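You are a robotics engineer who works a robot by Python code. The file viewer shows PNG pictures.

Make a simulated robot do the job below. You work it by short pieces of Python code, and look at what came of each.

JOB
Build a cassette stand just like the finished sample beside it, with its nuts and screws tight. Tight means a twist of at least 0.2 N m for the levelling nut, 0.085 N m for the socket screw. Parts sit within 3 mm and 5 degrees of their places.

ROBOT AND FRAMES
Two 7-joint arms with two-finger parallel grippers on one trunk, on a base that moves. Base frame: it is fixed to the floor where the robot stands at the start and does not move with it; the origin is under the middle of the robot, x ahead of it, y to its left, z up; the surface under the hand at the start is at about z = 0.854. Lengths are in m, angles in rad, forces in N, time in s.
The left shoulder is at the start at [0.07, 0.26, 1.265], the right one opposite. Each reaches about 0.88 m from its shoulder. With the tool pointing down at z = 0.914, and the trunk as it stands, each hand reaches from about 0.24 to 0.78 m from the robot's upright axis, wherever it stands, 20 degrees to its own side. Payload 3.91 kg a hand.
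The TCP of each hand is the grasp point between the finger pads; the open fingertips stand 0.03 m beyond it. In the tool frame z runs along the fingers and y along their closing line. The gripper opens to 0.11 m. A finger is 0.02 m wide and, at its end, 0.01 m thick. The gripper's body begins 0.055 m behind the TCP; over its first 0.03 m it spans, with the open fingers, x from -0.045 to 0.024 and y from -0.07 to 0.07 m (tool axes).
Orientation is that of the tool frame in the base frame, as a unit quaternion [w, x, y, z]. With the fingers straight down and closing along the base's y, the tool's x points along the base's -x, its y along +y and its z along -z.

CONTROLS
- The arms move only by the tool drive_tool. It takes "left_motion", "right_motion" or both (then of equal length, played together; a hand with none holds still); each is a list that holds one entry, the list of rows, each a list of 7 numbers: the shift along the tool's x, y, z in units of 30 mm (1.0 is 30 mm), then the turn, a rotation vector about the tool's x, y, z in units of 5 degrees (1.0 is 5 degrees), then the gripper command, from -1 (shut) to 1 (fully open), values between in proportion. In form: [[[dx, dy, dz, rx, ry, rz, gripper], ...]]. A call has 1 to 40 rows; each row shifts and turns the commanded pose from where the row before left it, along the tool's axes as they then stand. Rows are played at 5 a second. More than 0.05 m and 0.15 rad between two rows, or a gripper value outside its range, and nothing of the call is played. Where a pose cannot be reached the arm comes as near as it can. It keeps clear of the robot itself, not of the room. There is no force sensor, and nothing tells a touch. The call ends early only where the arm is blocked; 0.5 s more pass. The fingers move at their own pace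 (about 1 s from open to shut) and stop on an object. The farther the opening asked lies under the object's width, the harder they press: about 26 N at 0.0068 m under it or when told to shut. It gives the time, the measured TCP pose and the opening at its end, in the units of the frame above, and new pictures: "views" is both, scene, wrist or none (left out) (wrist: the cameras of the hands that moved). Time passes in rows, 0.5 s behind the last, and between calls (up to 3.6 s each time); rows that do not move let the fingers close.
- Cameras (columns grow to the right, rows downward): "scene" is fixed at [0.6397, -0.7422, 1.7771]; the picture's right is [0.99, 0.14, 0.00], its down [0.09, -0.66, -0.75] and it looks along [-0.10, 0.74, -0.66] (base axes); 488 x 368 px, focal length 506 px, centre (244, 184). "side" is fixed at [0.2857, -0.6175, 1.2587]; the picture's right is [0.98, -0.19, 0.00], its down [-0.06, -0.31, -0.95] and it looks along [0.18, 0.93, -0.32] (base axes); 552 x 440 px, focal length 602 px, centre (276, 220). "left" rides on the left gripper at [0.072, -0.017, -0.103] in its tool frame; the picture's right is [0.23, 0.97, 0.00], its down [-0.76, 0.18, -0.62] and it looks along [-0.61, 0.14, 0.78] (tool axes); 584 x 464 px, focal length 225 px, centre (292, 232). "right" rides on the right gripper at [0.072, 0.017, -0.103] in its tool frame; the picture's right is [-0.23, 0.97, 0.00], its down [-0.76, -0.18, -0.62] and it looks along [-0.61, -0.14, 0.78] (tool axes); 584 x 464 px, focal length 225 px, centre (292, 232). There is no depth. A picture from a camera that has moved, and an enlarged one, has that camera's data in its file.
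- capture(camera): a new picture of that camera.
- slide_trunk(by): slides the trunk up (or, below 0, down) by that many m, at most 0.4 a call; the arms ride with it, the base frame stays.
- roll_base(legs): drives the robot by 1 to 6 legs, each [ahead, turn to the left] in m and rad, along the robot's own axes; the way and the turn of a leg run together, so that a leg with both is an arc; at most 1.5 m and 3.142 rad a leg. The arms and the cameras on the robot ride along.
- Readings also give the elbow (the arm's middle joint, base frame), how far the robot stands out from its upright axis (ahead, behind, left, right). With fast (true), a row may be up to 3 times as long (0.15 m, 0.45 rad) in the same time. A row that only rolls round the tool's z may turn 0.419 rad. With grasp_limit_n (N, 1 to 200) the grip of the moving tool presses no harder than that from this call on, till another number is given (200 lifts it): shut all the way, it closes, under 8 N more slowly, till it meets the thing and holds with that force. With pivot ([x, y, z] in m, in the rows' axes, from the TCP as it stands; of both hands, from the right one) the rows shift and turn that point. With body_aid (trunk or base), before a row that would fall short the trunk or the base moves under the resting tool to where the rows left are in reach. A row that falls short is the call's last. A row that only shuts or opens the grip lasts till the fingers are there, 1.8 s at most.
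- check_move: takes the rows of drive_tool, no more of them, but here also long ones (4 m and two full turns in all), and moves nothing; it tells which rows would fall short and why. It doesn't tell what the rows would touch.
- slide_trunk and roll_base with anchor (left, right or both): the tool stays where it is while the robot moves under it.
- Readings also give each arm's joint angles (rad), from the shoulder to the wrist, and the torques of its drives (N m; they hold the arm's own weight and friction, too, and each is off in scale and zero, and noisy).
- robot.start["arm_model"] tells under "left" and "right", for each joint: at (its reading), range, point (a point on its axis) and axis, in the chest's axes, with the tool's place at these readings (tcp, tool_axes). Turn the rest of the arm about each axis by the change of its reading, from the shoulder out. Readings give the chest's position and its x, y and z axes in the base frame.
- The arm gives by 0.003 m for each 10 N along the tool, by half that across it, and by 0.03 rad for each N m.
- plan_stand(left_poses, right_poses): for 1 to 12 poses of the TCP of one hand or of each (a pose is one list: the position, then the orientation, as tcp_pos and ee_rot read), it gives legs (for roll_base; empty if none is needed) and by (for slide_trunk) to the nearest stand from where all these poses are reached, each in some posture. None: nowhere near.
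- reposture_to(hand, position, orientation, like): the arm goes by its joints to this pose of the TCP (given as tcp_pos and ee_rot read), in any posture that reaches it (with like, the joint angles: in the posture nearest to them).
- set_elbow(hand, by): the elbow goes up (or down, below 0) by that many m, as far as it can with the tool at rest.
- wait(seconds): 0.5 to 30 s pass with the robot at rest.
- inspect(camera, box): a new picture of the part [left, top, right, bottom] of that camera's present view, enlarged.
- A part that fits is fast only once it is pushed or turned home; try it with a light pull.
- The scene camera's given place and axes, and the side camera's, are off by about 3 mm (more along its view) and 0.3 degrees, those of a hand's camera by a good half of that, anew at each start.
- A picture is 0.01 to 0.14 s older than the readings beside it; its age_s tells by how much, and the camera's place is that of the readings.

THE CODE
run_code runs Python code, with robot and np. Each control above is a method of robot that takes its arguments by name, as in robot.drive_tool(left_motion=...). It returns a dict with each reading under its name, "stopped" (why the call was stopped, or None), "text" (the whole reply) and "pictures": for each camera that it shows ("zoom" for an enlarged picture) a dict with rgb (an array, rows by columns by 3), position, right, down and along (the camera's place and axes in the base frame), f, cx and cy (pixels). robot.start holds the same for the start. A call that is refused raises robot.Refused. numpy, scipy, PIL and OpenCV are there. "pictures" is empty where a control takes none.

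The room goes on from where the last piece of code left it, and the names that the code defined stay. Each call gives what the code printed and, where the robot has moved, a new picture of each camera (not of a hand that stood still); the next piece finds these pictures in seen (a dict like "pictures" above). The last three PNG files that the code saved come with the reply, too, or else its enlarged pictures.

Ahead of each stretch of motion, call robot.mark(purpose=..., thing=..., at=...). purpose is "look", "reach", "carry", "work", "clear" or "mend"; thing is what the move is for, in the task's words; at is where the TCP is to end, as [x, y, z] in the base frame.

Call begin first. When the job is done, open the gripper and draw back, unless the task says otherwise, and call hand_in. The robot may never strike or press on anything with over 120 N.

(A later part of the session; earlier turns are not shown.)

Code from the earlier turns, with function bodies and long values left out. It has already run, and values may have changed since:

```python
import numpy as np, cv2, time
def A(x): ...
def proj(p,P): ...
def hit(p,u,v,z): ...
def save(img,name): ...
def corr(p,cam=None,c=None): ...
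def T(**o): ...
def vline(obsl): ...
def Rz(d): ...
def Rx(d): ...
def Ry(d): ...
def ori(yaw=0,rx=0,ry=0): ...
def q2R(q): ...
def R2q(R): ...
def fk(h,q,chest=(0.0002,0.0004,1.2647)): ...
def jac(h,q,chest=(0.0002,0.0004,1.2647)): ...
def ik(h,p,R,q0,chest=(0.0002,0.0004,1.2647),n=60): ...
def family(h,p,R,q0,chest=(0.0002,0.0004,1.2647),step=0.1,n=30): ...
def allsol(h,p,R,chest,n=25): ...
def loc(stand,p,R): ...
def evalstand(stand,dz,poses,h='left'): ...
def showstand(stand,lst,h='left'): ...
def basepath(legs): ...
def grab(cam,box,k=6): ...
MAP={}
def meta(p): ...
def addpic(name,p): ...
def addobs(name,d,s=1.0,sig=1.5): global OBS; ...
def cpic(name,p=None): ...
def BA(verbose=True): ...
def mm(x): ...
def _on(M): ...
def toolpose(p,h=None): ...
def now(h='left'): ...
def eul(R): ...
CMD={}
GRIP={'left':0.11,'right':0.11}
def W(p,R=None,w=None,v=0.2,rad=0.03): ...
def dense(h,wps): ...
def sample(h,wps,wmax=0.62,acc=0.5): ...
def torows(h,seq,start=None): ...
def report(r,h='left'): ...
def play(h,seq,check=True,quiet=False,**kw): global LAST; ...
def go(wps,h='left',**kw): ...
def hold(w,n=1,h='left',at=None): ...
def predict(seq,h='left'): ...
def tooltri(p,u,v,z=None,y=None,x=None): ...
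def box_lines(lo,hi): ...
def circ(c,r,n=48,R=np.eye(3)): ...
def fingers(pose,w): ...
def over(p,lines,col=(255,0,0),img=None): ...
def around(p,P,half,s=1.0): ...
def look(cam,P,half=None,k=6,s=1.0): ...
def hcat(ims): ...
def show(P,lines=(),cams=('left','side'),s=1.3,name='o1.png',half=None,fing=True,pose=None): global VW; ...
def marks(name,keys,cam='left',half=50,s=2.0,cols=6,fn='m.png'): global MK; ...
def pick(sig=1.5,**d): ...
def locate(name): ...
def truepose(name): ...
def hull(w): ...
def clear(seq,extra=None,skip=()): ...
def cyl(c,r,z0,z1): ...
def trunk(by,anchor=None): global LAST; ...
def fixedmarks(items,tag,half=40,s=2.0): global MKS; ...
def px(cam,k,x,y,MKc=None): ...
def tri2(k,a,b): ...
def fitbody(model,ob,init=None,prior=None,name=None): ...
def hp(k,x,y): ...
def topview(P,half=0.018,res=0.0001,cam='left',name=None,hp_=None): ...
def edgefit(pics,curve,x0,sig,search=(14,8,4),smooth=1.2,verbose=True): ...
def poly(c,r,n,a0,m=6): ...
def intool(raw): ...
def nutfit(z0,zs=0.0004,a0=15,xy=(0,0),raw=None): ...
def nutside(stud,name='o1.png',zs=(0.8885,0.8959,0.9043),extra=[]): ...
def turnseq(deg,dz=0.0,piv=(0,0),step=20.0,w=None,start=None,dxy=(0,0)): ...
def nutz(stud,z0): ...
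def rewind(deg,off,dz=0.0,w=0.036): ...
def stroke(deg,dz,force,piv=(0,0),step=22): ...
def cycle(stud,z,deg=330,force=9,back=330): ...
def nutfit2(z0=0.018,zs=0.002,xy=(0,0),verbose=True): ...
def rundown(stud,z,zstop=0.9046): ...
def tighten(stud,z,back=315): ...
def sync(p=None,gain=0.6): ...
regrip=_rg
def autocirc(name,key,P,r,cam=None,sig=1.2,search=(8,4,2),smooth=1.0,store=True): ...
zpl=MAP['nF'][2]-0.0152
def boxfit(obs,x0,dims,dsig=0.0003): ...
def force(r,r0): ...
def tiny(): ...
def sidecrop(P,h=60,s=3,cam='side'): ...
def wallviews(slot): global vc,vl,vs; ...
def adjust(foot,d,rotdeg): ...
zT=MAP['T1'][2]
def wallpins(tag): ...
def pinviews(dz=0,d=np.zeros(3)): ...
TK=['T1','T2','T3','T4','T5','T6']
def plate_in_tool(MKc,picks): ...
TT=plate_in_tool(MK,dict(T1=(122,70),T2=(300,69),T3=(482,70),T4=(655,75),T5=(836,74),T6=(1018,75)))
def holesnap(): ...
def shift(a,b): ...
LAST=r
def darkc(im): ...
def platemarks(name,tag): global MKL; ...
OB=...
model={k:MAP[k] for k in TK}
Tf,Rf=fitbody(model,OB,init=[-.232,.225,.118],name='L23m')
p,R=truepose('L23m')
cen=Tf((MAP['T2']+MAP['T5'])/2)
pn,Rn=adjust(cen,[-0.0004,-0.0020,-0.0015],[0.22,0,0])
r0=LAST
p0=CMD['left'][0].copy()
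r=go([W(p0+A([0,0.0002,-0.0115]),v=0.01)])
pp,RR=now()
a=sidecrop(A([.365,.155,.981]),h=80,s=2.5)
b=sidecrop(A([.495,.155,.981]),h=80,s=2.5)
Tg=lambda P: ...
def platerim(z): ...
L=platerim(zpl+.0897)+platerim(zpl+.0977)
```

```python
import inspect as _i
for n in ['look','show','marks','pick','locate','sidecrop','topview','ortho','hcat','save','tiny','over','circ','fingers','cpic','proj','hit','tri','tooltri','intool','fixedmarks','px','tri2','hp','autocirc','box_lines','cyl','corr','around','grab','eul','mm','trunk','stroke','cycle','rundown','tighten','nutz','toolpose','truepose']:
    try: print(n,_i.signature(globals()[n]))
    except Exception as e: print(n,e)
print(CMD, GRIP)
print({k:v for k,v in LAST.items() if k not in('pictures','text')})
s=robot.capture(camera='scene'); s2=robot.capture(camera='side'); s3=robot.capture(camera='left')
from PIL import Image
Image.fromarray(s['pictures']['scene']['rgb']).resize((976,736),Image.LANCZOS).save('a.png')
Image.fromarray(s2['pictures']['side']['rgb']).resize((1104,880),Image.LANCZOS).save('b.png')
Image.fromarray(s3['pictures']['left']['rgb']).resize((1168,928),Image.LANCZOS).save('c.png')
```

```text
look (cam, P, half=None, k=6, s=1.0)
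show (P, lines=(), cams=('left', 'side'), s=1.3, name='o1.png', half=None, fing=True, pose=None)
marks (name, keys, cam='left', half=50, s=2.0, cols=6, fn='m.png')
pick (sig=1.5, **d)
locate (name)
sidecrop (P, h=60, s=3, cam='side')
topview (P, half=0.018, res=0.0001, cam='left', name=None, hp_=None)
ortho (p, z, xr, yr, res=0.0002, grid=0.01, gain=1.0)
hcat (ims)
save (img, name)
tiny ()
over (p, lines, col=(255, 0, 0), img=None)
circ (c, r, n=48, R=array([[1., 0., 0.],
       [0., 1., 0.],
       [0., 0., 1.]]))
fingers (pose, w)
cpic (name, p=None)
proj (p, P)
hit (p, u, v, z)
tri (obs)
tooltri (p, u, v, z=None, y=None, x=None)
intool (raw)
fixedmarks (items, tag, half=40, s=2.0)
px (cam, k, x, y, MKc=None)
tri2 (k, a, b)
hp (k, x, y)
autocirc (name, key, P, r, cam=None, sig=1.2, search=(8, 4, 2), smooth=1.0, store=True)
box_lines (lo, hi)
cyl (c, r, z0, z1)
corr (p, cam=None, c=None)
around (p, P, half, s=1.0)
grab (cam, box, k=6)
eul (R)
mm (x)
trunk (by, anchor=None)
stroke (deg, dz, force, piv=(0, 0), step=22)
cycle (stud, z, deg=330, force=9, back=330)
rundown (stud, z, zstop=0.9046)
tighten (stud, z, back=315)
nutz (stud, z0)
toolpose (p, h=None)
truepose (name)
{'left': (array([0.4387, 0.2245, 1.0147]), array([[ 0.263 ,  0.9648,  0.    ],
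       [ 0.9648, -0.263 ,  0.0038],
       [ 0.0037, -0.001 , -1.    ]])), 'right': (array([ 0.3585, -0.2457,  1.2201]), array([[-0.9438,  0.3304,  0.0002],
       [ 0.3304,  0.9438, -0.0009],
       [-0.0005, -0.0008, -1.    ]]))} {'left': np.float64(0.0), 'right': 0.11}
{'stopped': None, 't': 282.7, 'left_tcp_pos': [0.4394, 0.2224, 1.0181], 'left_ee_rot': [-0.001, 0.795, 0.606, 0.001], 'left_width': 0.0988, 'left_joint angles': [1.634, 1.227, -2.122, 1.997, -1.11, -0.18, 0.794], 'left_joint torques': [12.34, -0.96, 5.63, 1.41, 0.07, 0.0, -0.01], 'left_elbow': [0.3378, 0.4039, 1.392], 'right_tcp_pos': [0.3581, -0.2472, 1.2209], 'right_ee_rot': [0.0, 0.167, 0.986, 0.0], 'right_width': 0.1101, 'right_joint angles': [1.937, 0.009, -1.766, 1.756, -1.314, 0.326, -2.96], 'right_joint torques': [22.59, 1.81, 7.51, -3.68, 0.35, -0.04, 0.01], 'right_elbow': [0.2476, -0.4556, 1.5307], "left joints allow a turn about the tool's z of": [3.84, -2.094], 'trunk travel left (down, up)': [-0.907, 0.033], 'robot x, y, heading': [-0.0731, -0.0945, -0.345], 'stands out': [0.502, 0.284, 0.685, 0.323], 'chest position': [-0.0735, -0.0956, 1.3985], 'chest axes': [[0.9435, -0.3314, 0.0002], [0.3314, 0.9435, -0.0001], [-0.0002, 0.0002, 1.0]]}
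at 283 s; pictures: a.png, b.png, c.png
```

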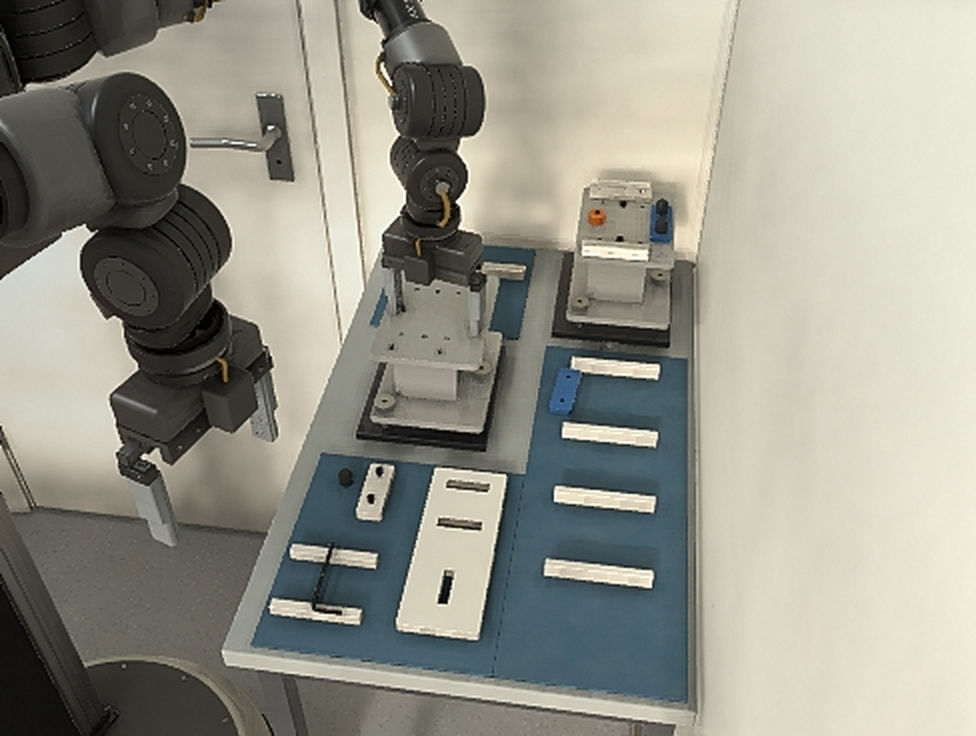

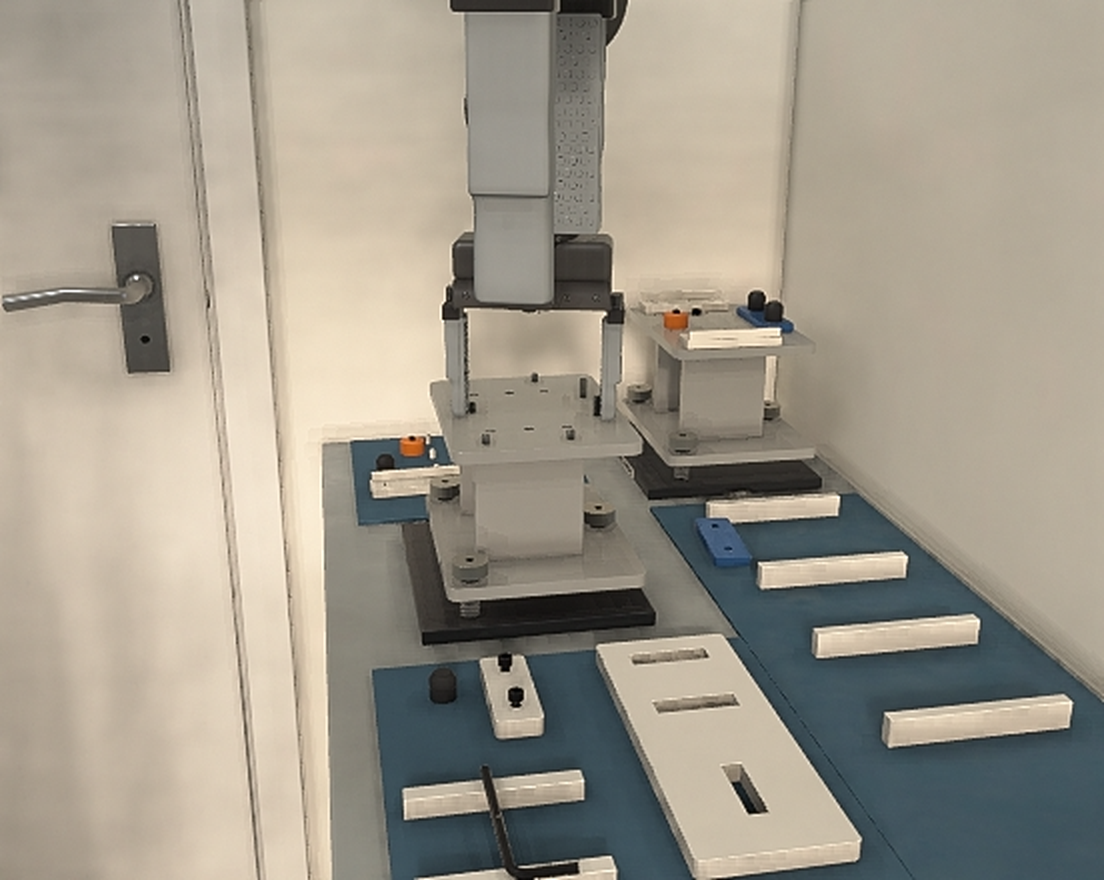

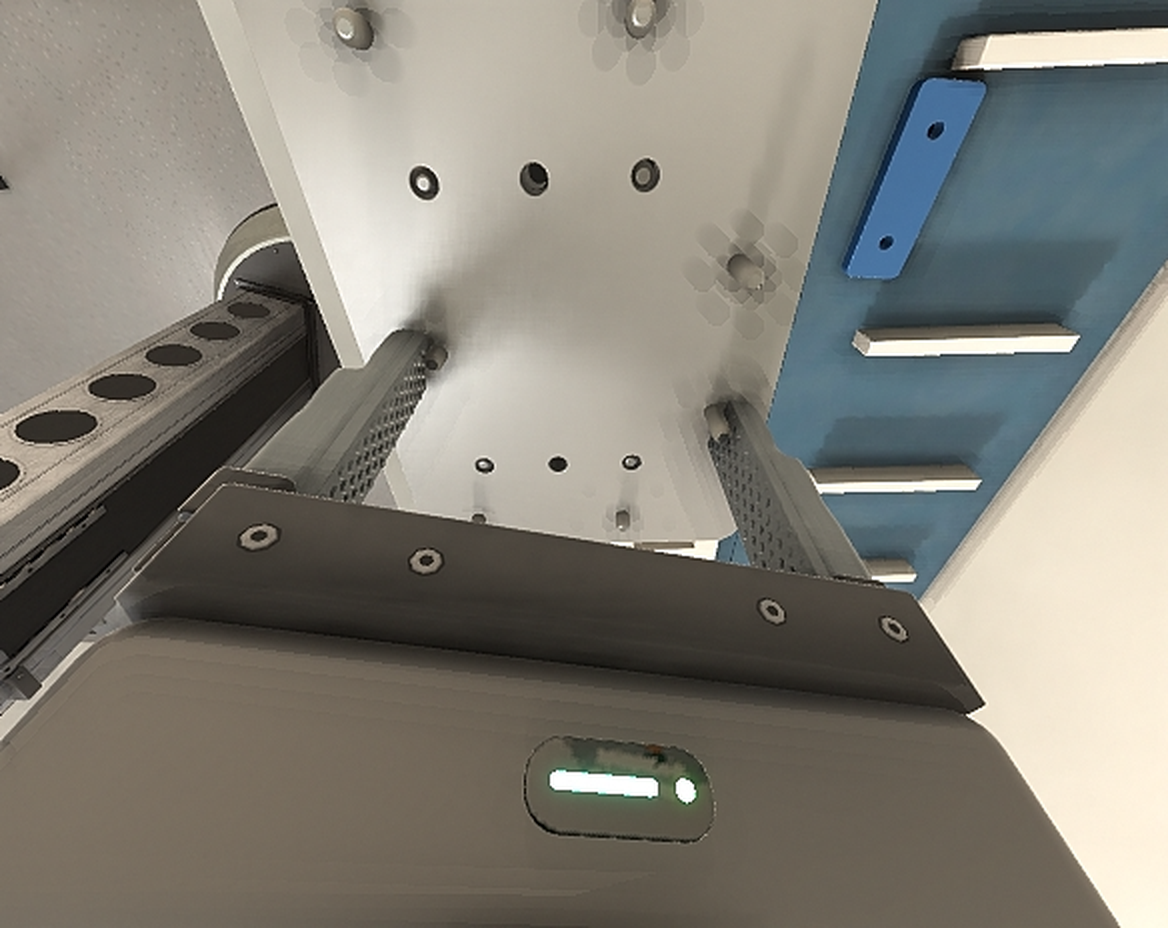

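```python
import dis
def zoom(cam,box,name,s=1):
    r=robot.inspect(camera=cam,box=box); p=r['pictures']['zoom']
    im=Image.fromarray(p['rgb'])
    if s!=1: im=im.resize((int(im.width*s),int(im.height*s)),Image.LANCZOS)
    im.save(name); return p
pz1=zoom('side',[310,130,415,200],'a.png',2)
pz2=zoom('side',[210,180,330,260],'b.png',2)
pz3=zoom('scene',[280,80,350,150],'c.png',2)
print(pz1['rgb'].shape,pz2['rgb'].shape,pz3['rgb'].shape)
```

```text
(440, 552, 3) (440, 552, 3) (368, 488, 3)
at 283 s; pictures: a.png, b.png, c.png
```

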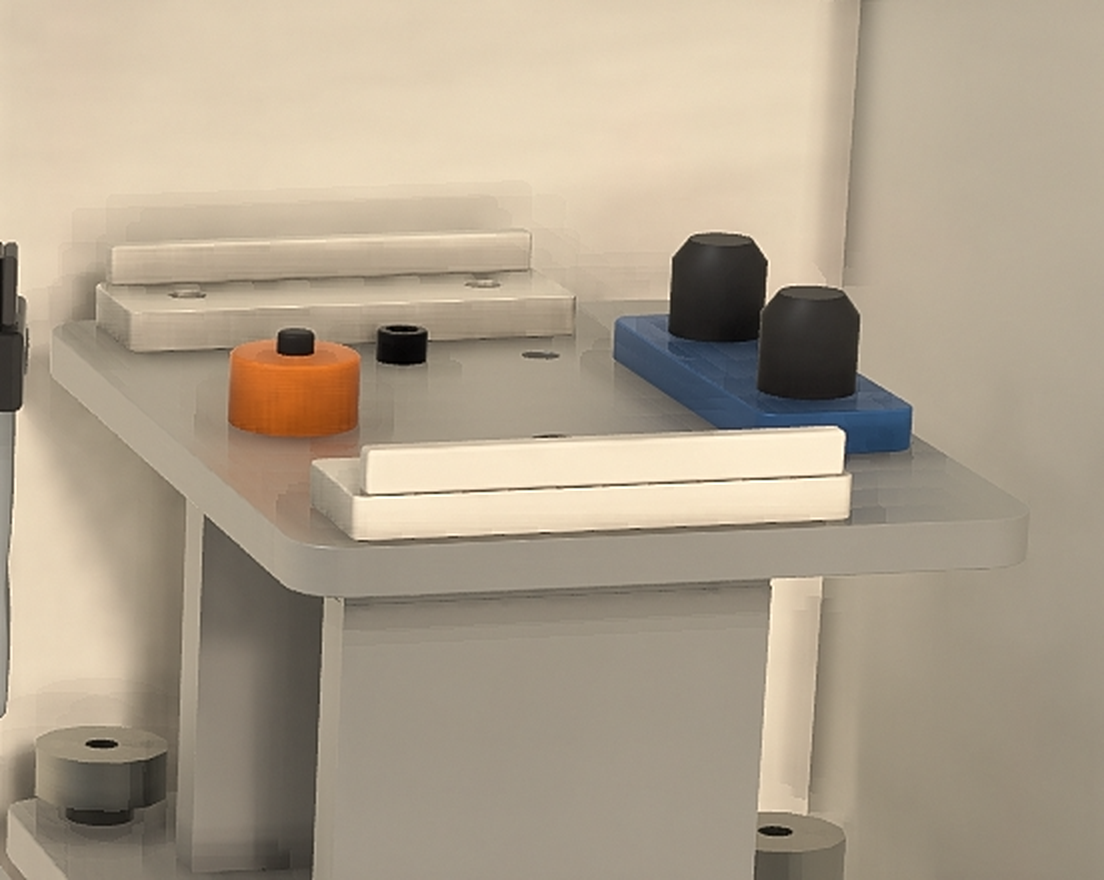

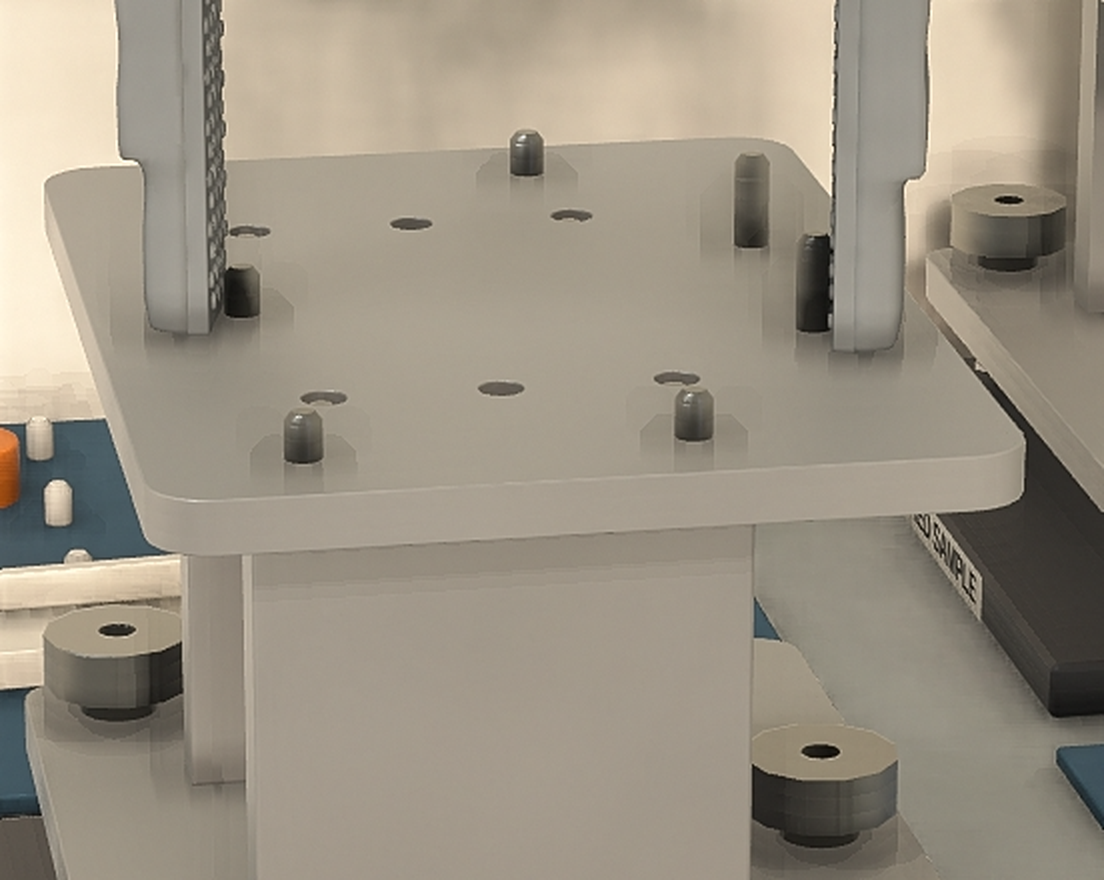

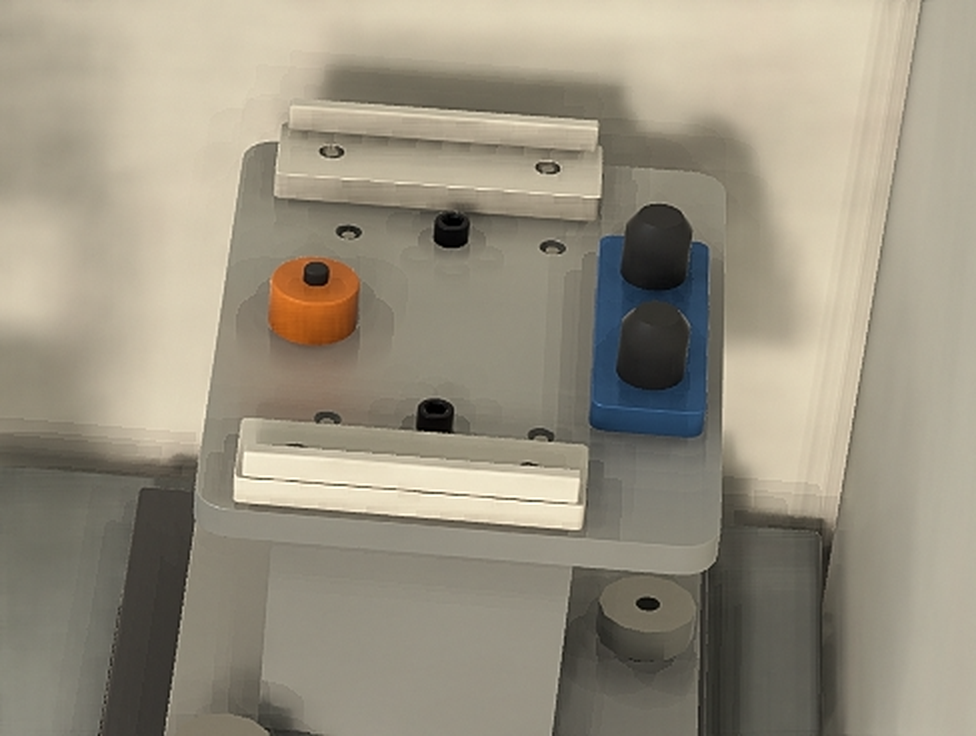

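```python
sh=np.array([-0.2322,0.2247,0.107])
NEW={k:MAP[k]+sh for k in ['T1','T2','T3','T4','T5','T6','pO','pB1','pB2','pL1','pL2','pR1','pR2']}
for k,v in NEW.items(): print(k,mm(v))
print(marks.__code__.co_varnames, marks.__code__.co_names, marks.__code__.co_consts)
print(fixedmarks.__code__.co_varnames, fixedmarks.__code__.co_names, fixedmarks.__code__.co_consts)
dis.dis(look)
```

```text
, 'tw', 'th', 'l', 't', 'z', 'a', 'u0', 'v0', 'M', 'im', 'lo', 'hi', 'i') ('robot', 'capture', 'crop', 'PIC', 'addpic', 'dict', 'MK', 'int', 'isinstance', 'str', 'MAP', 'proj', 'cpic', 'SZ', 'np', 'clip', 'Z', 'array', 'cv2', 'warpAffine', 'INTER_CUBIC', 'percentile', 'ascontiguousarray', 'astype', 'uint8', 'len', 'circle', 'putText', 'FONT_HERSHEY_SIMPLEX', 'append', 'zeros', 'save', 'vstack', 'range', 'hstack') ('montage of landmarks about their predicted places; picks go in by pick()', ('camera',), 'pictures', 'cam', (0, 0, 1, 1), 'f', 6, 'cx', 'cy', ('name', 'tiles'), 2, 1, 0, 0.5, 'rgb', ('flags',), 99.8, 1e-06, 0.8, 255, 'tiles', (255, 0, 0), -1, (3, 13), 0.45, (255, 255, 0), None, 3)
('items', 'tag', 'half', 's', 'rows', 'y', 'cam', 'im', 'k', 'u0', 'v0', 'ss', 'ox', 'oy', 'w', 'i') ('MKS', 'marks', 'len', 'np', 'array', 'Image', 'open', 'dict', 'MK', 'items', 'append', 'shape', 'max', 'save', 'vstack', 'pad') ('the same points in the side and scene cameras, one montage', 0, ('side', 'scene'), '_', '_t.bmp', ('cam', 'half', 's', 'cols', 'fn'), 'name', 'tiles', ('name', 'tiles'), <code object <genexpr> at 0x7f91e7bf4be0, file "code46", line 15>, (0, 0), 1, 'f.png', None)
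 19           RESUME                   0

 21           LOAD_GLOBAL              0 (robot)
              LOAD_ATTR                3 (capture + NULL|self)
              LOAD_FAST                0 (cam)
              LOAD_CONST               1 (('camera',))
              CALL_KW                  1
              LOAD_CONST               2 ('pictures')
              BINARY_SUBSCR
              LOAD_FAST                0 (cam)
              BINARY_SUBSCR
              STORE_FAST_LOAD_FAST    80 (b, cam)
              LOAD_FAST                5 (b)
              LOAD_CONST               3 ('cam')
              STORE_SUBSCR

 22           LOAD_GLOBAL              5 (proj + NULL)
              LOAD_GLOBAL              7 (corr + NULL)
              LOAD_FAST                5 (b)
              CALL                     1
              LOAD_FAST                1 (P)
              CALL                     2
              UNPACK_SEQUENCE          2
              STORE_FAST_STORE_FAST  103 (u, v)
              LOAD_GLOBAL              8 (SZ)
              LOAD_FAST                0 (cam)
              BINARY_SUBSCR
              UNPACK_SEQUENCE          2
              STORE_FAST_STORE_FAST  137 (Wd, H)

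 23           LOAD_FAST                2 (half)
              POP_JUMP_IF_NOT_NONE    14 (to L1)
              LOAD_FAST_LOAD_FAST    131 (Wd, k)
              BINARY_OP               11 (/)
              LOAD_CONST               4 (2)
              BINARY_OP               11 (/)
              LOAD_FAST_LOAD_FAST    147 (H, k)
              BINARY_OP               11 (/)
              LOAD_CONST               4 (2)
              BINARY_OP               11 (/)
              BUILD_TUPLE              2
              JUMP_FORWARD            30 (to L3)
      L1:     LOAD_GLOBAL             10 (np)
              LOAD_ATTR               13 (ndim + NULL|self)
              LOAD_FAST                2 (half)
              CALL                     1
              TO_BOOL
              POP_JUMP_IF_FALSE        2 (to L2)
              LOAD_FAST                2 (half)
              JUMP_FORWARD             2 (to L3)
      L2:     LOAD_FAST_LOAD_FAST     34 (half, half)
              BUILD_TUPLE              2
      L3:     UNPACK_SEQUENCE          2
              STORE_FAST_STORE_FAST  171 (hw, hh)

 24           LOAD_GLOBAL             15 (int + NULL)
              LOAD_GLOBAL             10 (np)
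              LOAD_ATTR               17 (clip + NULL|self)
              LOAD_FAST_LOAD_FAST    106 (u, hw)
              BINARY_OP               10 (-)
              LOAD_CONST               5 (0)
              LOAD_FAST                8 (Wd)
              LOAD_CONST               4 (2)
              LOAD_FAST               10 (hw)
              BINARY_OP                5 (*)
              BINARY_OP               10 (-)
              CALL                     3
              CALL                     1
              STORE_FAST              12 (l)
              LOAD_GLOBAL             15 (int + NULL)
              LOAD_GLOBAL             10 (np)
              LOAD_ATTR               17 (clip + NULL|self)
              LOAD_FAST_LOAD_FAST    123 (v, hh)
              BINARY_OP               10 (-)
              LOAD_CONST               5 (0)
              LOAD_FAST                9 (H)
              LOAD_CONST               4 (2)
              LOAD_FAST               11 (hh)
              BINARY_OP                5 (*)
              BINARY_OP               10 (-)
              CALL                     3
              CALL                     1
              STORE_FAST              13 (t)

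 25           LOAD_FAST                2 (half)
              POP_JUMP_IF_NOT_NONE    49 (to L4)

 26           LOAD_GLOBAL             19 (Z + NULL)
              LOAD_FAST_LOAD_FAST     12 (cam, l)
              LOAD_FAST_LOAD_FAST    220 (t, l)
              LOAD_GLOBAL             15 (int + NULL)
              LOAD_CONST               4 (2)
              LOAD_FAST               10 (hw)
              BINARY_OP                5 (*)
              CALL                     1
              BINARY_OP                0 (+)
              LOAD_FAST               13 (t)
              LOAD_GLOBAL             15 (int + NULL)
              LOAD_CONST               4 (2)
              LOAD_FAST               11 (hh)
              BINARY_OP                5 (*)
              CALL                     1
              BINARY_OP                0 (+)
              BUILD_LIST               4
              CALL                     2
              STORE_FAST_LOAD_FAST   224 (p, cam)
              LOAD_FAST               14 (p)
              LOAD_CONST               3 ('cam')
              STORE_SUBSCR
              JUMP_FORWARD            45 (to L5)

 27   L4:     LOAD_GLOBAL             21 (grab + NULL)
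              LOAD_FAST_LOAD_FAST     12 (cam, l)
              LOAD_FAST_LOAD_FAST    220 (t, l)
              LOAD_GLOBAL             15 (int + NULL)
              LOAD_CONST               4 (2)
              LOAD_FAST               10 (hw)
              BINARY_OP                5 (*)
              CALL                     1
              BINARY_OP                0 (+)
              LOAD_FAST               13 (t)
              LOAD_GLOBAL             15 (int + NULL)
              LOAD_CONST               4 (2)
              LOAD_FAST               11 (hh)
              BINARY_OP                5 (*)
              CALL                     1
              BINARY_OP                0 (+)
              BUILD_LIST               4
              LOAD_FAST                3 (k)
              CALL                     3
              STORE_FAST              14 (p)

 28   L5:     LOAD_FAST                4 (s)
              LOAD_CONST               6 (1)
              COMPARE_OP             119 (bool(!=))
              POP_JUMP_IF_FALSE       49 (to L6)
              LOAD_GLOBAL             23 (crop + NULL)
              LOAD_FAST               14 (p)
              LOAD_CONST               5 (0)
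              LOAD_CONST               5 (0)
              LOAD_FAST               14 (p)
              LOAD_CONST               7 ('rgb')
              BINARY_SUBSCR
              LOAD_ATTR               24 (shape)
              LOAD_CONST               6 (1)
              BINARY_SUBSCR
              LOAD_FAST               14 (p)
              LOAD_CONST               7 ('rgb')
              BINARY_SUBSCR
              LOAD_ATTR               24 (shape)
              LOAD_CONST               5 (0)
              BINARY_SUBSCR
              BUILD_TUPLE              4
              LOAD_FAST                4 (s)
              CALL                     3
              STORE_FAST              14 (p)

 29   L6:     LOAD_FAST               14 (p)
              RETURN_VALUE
at 283 s; pictures: none, as the robot has not moved
```

```python
OLDMAP={k:MAP[k].copy() for k in NEW}
items=[('n'+k,v) for k,v in NEW.items()]
fixedmarks([it for it in items if it[0] in ('nT2','nT3','nT4','nT5','nT6','npO','npB1','npB2','npL2','npR1','npR2','nT1')][:6],'F26a',half=40,s=2.0)
Image.open('f.png').save('a.png'); MKS_a={k:dict(v) for k,v in MKS.items()}
fixedmarks([it for it in items if it[0] in ('nT2','nT3','nT4','nT5','nT6','npO','npB1','npB2','npL2','npR1','npR2','nT1')][6:],'F26b',half=40,s=2.0)
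Image.open('f.png').save('b.png'); MKS_b={k:dict(v) for k,v in MKS.items()}
marks('L26m',items,half=50,s=2.0,cols=7)
Image.open('m.png').save('c.png')
for k,v in NEW.items(): print(k,mm(v))
print(MKS_a['side']['tiles'].keys())
```

```text
T1 [402.3 285.8 985.7]
T2 [430.3 285.5 985.7]
T3 [458.3 285.3 985.7]
T4 [401.5 193.7 985.6]
T5 [429.6 193.4 985.6]
T6 [457.6 193.3 985.6]
pO [395.  240.  993.5]
pB1 [ 485.4  263.5 1001.5]
pB2 [ 485.   215.4 1001.5]
pL1 [395.6 314.3 993.5]
pL2 [455.9 313.7 993.5]
pR1 [394.4 165.8 993.5]
pR2 [454.6 165.3 993.5]
dict_keys(['nT1', 'nT2', 'nT3', 'nT4', 'nT5', 'nT6'])
at 283 s; pictures: b.png, m.png, c.png
```

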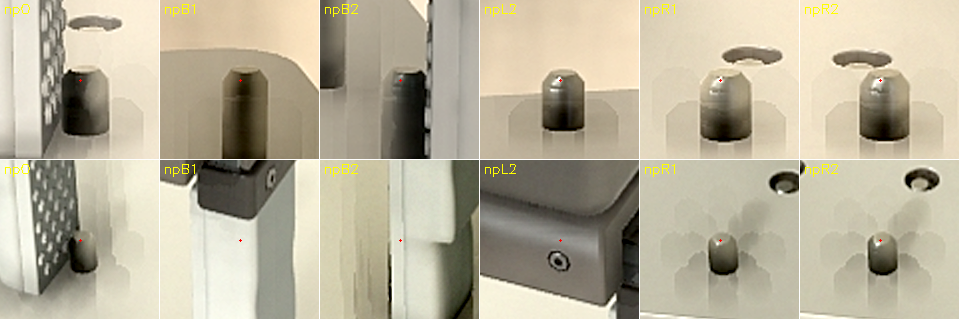

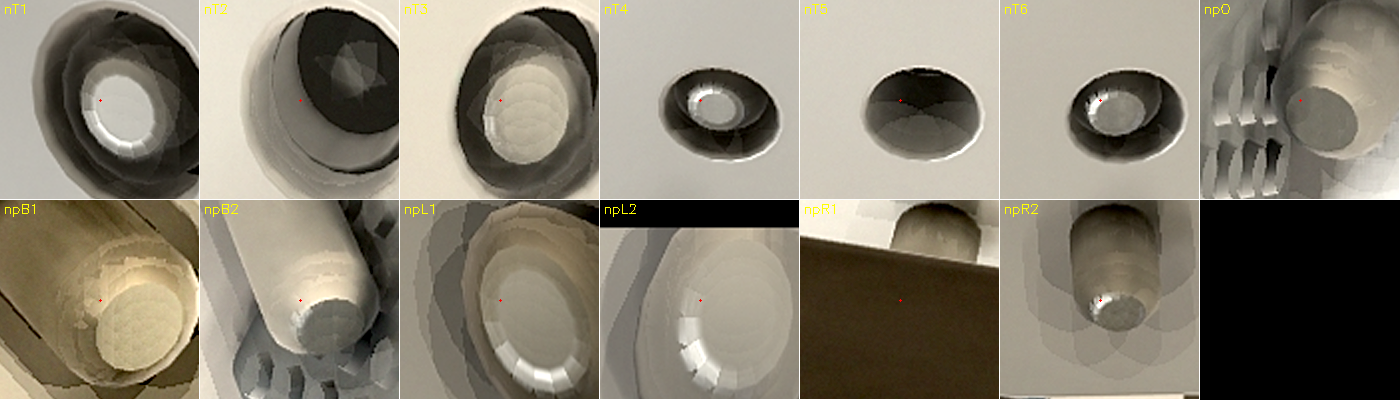

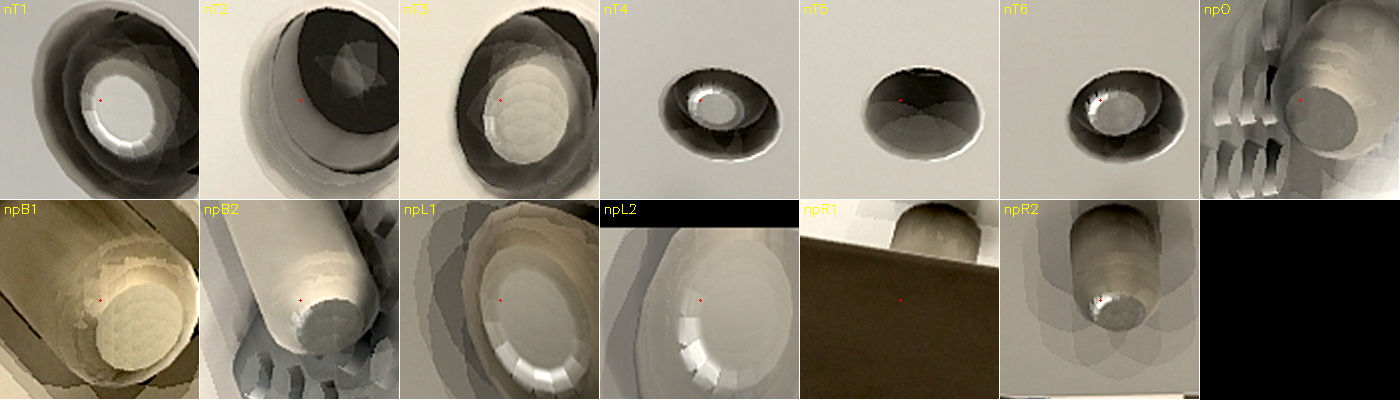

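View /workdir/runs/start0/a.png

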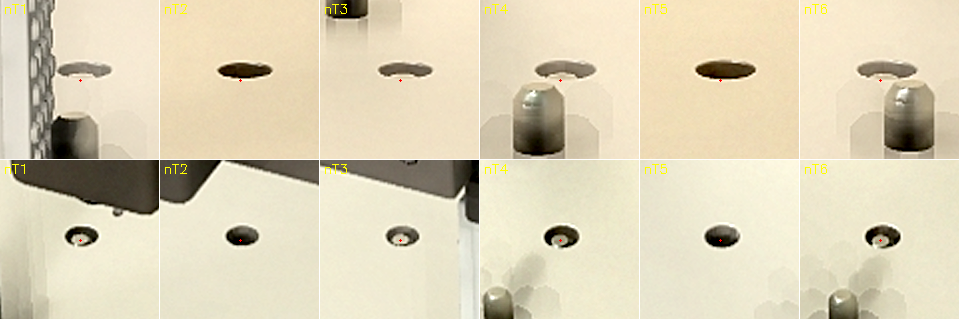

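```python
import io,contextlib
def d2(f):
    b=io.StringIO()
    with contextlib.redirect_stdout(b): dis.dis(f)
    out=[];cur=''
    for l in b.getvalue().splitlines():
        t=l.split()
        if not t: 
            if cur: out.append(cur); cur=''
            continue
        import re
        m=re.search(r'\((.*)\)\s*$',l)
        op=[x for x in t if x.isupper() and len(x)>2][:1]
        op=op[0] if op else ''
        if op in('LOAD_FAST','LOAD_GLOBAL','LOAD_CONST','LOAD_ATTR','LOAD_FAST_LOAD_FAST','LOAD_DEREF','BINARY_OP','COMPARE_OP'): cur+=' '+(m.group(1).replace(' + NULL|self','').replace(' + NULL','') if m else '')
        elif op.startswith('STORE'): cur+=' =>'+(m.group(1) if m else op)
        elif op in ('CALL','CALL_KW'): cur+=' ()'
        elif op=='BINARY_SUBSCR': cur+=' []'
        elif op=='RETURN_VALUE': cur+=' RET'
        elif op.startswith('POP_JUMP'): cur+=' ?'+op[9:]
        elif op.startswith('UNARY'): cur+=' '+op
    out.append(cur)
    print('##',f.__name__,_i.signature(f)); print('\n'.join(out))
for f in (px,tri2,hp,pick,locate,sync,now,go,hold,play): d2(f)
```

```text
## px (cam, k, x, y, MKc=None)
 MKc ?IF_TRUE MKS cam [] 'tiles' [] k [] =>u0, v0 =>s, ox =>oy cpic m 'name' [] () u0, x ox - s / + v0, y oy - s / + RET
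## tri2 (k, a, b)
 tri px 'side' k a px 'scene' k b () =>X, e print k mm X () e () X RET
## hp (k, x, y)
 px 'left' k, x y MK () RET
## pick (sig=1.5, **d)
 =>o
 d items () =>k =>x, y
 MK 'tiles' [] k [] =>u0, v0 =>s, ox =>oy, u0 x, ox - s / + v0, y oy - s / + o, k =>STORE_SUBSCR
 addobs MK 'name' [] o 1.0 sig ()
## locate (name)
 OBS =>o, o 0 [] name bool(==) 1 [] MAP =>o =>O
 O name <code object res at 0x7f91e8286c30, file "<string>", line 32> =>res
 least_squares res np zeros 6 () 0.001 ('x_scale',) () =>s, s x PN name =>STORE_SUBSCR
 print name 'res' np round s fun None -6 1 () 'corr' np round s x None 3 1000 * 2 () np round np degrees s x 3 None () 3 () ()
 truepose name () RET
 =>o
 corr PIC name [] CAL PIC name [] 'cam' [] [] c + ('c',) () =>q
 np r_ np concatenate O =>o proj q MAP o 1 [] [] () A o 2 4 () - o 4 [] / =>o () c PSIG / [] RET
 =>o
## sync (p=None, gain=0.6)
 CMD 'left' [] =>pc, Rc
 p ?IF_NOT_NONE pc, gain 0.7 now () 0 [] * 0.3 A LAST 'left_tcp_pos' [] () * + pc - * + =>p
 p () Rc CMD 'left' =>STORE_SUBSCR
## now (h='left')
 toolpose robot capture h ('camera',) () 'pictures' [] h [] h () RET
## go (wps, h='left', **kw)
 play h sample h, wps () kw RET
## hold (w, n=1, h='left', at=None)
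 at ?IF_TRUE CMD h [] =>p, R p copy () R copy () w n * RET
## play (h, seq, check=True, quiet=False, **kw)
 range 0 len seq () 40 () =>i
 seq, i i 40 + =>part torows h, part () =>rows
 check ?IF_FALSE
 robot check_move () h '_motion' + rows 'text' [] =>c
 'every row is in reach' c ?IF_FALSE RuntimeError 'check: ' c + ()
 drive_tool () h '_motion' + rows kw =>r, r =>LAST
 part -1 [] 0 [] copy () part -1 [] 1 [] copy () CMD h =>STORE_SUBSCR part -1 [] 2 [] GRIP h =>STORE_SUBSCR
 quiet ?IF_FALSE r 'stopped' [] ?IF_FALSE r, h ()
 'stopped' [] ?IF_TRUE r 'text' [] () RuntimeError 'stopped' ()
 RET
at 283 s; pictures: none, as the robot has not moved
```

```python
from scipy.optimize import least_squares
def pxs(M,cam,k,x,y): return px(cam,k,x,y,M[cam])
obsN=[]
for k,(x,y) in dict(nT1=(84.5,70),nT2=(245,70),nT3=(405,70),nT4=(565.5,69.5),nT5=(725.5,69.5),nT6=(886,69.5)).items(): obsN.append((k[1:],pxs(MKS_a,'side',k,x,y)))
for k,(x,y) in dict(nT1=(81.5,236.5),nT2=(242,236.5),nT3=(402.5,236.5),nT4=(561.5,236.5),nT5=(722,236.5),nT6=(882.5,236.5)).items(): obsN.append((k[1:],pxs(MKS_a,'scene',k,x,y)))
for k,(x,y) in dict(npO=(85,69.5),npB1=(245,70),npB2=(406,69.5),npL2=(563.5,71),npR1=(726,73),npR2=(884.5,73)).items(): obsN.append((k[1:],pxs(MKS_b,'side',k,x,y)))
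for k,(x,y) in dict(npO=(84,234.5),npR1=(723,236),npR2=(883,236)).items(): obsN.append((k[1:],pxs(MKS_b,'scene',k,x,y)))
c0=np.mean([OLDMAP['T%d'%i] for i in range(1,7)],0)
def PL(k,x): return (Rz(x[3]) if False else np.array([[np.cos(x[3]),-np.sin(x[3]),0],[np.sin(x[3]),np.cos(x[3]),0],[0,0,1]]))@(OLDMAP[k]-c0)+x[:3]
def rs(x): return np.concatenate([np.array(proj(o[0],PL(k,x)))-np.array(o[1:3]) for k,o in obsN])
so=least_squares(rs,np.r_[c0+sh,0],x_scale=1e-3)
print(mm(so.x[:3]),np.degrees(so.x[3]),np.round(so.fun,1))
xpl=so.x
for k in OLDMAP: print(k,mm(PL(k,xpl)), mm(PL(k,xpl)-xpl[:3]))
print(mm(MAP['sW1']),mm(MAP['sRailL1']))
```

```text
[430.6 239.3 987. ] 0.0216172749145059 [ 0.   0.4 -0.2  0.4 -0.1  0.5 -0.1  0.3 -0.   0.3 -0.2  0.3  0.3 -0.2  0.1 -0.2 -0.1 -0.2  0.4 -0.1  0.2 -0.2  0.1 -0.2 -0.   0.5  0.   0.3 -0.3  0.4  0.5
  0.  -0.2 -1.6  0.7 -1.6 -0.9  0.8 -0.3  0.1 -0.2  0.1]
T1 [402.9 285.6 987. ] [-27.6  46.3   0. ]
T2 [430.9 285.3 987. ] [ 0.4 46.   0.1]
T3 [458.9 285.1 987. ] [28.4 45.8  0. ]
T4 [402.2 193.5 986.9] [-28.4 -45.8  -0. ]
T5 [430.2 193.2 986.9] [ -0.3 -46.1  -0. ]
T6 [458.2 193.1 986.9] [ 27.6 -46.2  -0.1]
pO [395.6 239.7 994.8] [-35.    0.5   7.8]
pB1 [ 486.   263.3 1002.8] [55.4 24.  15.8]
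pB2 [ 485.6  215.2 1002.8] [ 55.1 -24.1  15.8]
pL1 [396.2 314.  994.8] [-34.4  74.8   7.8]
pL2 [456.5 313.5 994.8] [25.9 74.2  7.8]
pR1 [395.  165.5 994.8] [-35.5 -73.7   7.8]
pR2 [455.2 165.1 994.8] [ 24.7 -74.2   7.8]
[633.  523.6 988.3] [626.  551.9 996.1]
at 283 s; pictures: none, as the robot has not moved
```

```python
def Rzr(a): return np.array([[np.cos(a),-np.sin(a),0],[np.sin(a),np.cos(a),0],[0,0,1]])
PC=xpl[:3].copy(); PYAW=np.radians(-0.45)
NOM=dict(nT1=(-28,46,0),nT2=(0,46,0),nT3=(28,46,0),nT4=(-28,-46,0),nT5=(0,-46,0),nT6=(28,-46,0),npO=(-35,0,7.8),npB1=(55.2,24,15.8),npB2=(55.2,-24,15.8),npL1=(-35,74.2,7.8),npL2=(25.2,74.2,7.8),npR1=(-35,-74.2,7.8),npR2=(25.2,-74.2,7.8))
def PW(q): return PC+Rzr(PYAW)@(np.array(q,float)/1000)
for k,v in NOM.items(): MAP[k]=PW(v); print(k,mm(MAP[k]),mm(MAP[k]-PL(k[1:],xpl)))
for f in (hull,clear,predict,turnseq,rewind,stroke,regrip,force): d2(f)
```

```text
nT1 [402.9 285.5 987. ] [-0.  -0.1 -0. ]
nT2 [430.9 285.3 987. ] [ 0.  -0.  -0.1]
nT3 [458.9 285.1 987. ] [-0. -0. -0.]
nT4 [402.2 193.5 987. ] [0. 0. 0.]
nT5 [430.2 193.3 987. ] [-0.   0.1  0. ]
nT6 [458.2 193.1 987. ] [ 0.  -0.   0.1]
npO [395.6 239.6 994.8] [-0.  -0.2 -0. ]
npB1 [ 485.9  262.8 1002.8] [-0.1 -0.4 -0. ]
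npB2 [ 485.6  214.8 1002.8] [-0.  -0.3 -0. ]
npL1 [396.1 313.7 994.8] [-0.  -0.3 -0. ]
npL2 [456.3 313.3 994.8] [-0.1 -0.2 -0. ]
npR1 [395.  165.4 994.8] [-0.1 -0.2 -0. ]
npR2 [455.2 164.9 994.8] [-0.1 -0.2 -0. ]
## hull (w)
 =>P
 (0.008,) P <code object bx at 0x55edb8ada1f0, file "<string>", line 4> =>bx
 (1, -1) =>s
 ((0.004, 0.03, 0.0102), (-0.055, 0.004, 0.015)) =>z0, z1 =>t
 sorted s, w * 2 / s, w 2 / t + * () =>y, bx -0.0105 y 0 [] z0 0.0105 y 1 [] z1 0.004 ()
 sorted s, w * 2 / s, w 2 / 0.02 + * () =>y, bx -0.013 y 0 [] -0.062 0.013 y 1 [] -0.045 ()
 bx (-0.024, -0.062, -0.11) (0.024, 0.062, -0.055) () bx (-0.047, -0.025, -0.11) (-0.024, 0.025, -0.062) ()
 bx (0.068, -0.035, -0.135) (0.1, 0.0, -0.09) ()
 np linspace 0 2 np pi * 24 False ('endpoint',) () =>t
 ((-0.12, 0.042), (-0.15, 0.045), (-0.19, 0.066), (-0.23, 0.066), (-0.27, 0.07)) =>z, r P append np stack r np cos t () * r np sin t () * 0 t * z + 1 () ()
 np vstack P () RET
 zip lo, hi () =>a, b np linspace a, b max 2 int b, a - st / () 1 + () () =>a =>b
 np stack np meshgrid g 'indexing' 'ij' -1 () reshape -1 3 () =>X
 P append X np isclose X, lo () np isclose X, hi () | any 1 () [] ()
 =>b =>a
## clear (seq, extra=None, skip=())
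 =>best
 enumerate seq () =>i =>p, R =>w
 hull w () =>X
 extra ?IF_NONE np vstack X, extra () =>X
 T @ p + =>X
 OBST items () =>k =>lo, hi
 k, skip ?IF_FALSE
 maximum A lo () X - X A hi () - () =>d np where d 0 < all 1 () d max 1 () np linalg norm np maximum d 0 () 1 ('axis',) () () min () =>d
 k, best ?IF_TRUE d, best k [] 0 [] bool(<) ?IF_TRUE best, k =>STORE_SUBSCR
 print 'clearance mm:' sorted best items () <code object <lambda> at 0x7f91e7bdacd0, file "<string>", line 27> ('key',) () =>k, v v 0 [] 0.03 bool(<) round v 0 [] 1000 * 1 () v 1 [] =>v =>k ()
 =>v =>k
 kv 1 [] 0 [] RET
## predict (seq, h='left')
 LAST =>r A r, h '_joint angles' + [] () =>q A r 'chest axes' [] () T =>M A r 'chest position' [] () =>c =>E
 seq =>p, R =>w
 ik h, M T p, c - @ M T R @ q (0, 0, 0) () =>q, e E append np r_ M fk h, q (0, 0, 0) () 2 [] 3 [] @ c + e [] ()
 A E () =>E print 'rows' len seq () 'max elbow y %.3f' E None None 1 [] max () % 'max ik err %.4f' E None None 3 [] max () % 'end q' q round 2 () 'end elbow' E -1 None 3 [] round 3 () ()
## turnseq (deg, dz=0.0, piv=(0, 0), step=20.0, w=None, start=None, dxy=(0, 0))
 start ?IF_TRUE CMD 'left' [] =>p, R w ?IF_NOT_NONE GRIP 'left' []
 A piv 0 [] piv 1 [] 0.03 () =>pv, p R, pv @ + =>c
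 int np ceil abs deg () step / () () 1 + =>n np ones n () =>inc
 n 2 bool(>) ?IF_FALSE 0.5 inc 0 =>STORE_SUBSCR inc -1 =>STORE_SUBSCR
 cumsum inc () inc sum () / =>f =>out
 f =>a
 R Rz deg, a * () @ =>Rn out append c Rn pv @ - A dxy 0 [] dxy 1 [] dz () a * + Rn w ()
 out RET
## rewind (deg, off, dz=0.0, w=0.036)
 CMD 'left' [] =>p, R R A off 0 [] off 1 [] 0 () @ =>d
 play 'left' turnseq deg UNARY_NEGATIVE dz 24 w, d None 2 ('dz', 'step', 'w', 'dxy') () True True ('fast', 'quiet') () RET
## stroke (deg, dz, force, piv=(0, 0), step=22)
 play 'left' hold 0.0 1 () force True ('grasp_limit_n', 'quiet') ()
 play 'left' turnseq deg, dz piv, step ('dz', 'piv', 'step') () True ('fast',) () RET
## regrip (back, force, opened=False)
 opened ?IF_TRUE play 'left' hold 0.036 1 () True ('quiet',) ()
 0.0007 0.017 False ('zs', 'z0', 'verbose') () =>x, _ np linalg norm x None 2 () 0.004 bool(<) ?IF_TRUE
 back 0.6 x None 2 * float np clip 0.0175 x 2 [] - -0.0005 0.0008 () () ('dz',) ()
 nutfit2 0.0007 0.017 ('zs', 'z0') () =>x, _ np linalg norm x None 2 () 0.0028 bool(<) ?IF_TRUE
 'left' hold 0.0 1 () force True ('grasp_limit_n', 'quiet') ()
 nutfit2 0.0007 0.017 False ('zs', 'z0', 'verbose') () =>x, _ x RET
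## force (r, r0)
 jac 'left' A r 'left_joint angles' [] () (0, 0, 0) () 0 [] =>J A r 'chest axes' [] () T =>M
 A r 'left_joint torques' [] () A r0 'left_joint torques' [] () - =>dt 1 A (0.6, 0.6, 0.4, 0.4, 0.12, 0.12, 0.05) () / =>w
 np linalg lstsq J None 3 T w None None None [] * dt UNARY_NEGATIVE w * None ('rcond',) () 0 [] =>F np round M, F @ 1 () RET
at 283 s; pictures: none, as the robot has not moved
```

```python
def rect(c,hx,hy,yaw=0,x0=None):
    q=np.array([[-hx,-hy,0],[hx,-hy,0],[hx,hy,0],[-hx,hy,0],[-hx,-hy,0]]); return c+q@Rzr(yaw).T
ps=look('scene',PC+[0,-0.03,0],half=(40,30),s=2); 
im=over(corr(ps),[rect(PW((10,0,0)),0.065,0.092,PYAW)])
save(im,'a.png')
ps=look('side',PC+[0,-0.03,0],half=(60,35),s=1.6); 
im=over(corr(ps),[rect(PW((10,0,0)),0.065,0.092,PYAW)])
save(im,'b.png')
ps=look('side',(MAP['scr1']+MAP['scr2'])/2+[-0.01,0,0],half=(40,30),s=2)
im=over(corr(ps),[circ(MAP['scr1'],0.005),circ(MAP['scr2'],0.005),circ(MAP['scr1']-[0,0,.006],0.005),circ(MAP['scr2']-[0,0,.006],0.005),circ(MAP['capR'],0.006)])
save(im,'c.png')
```

```text
at 283 s; pictures: a.png, b.png, c.png
```

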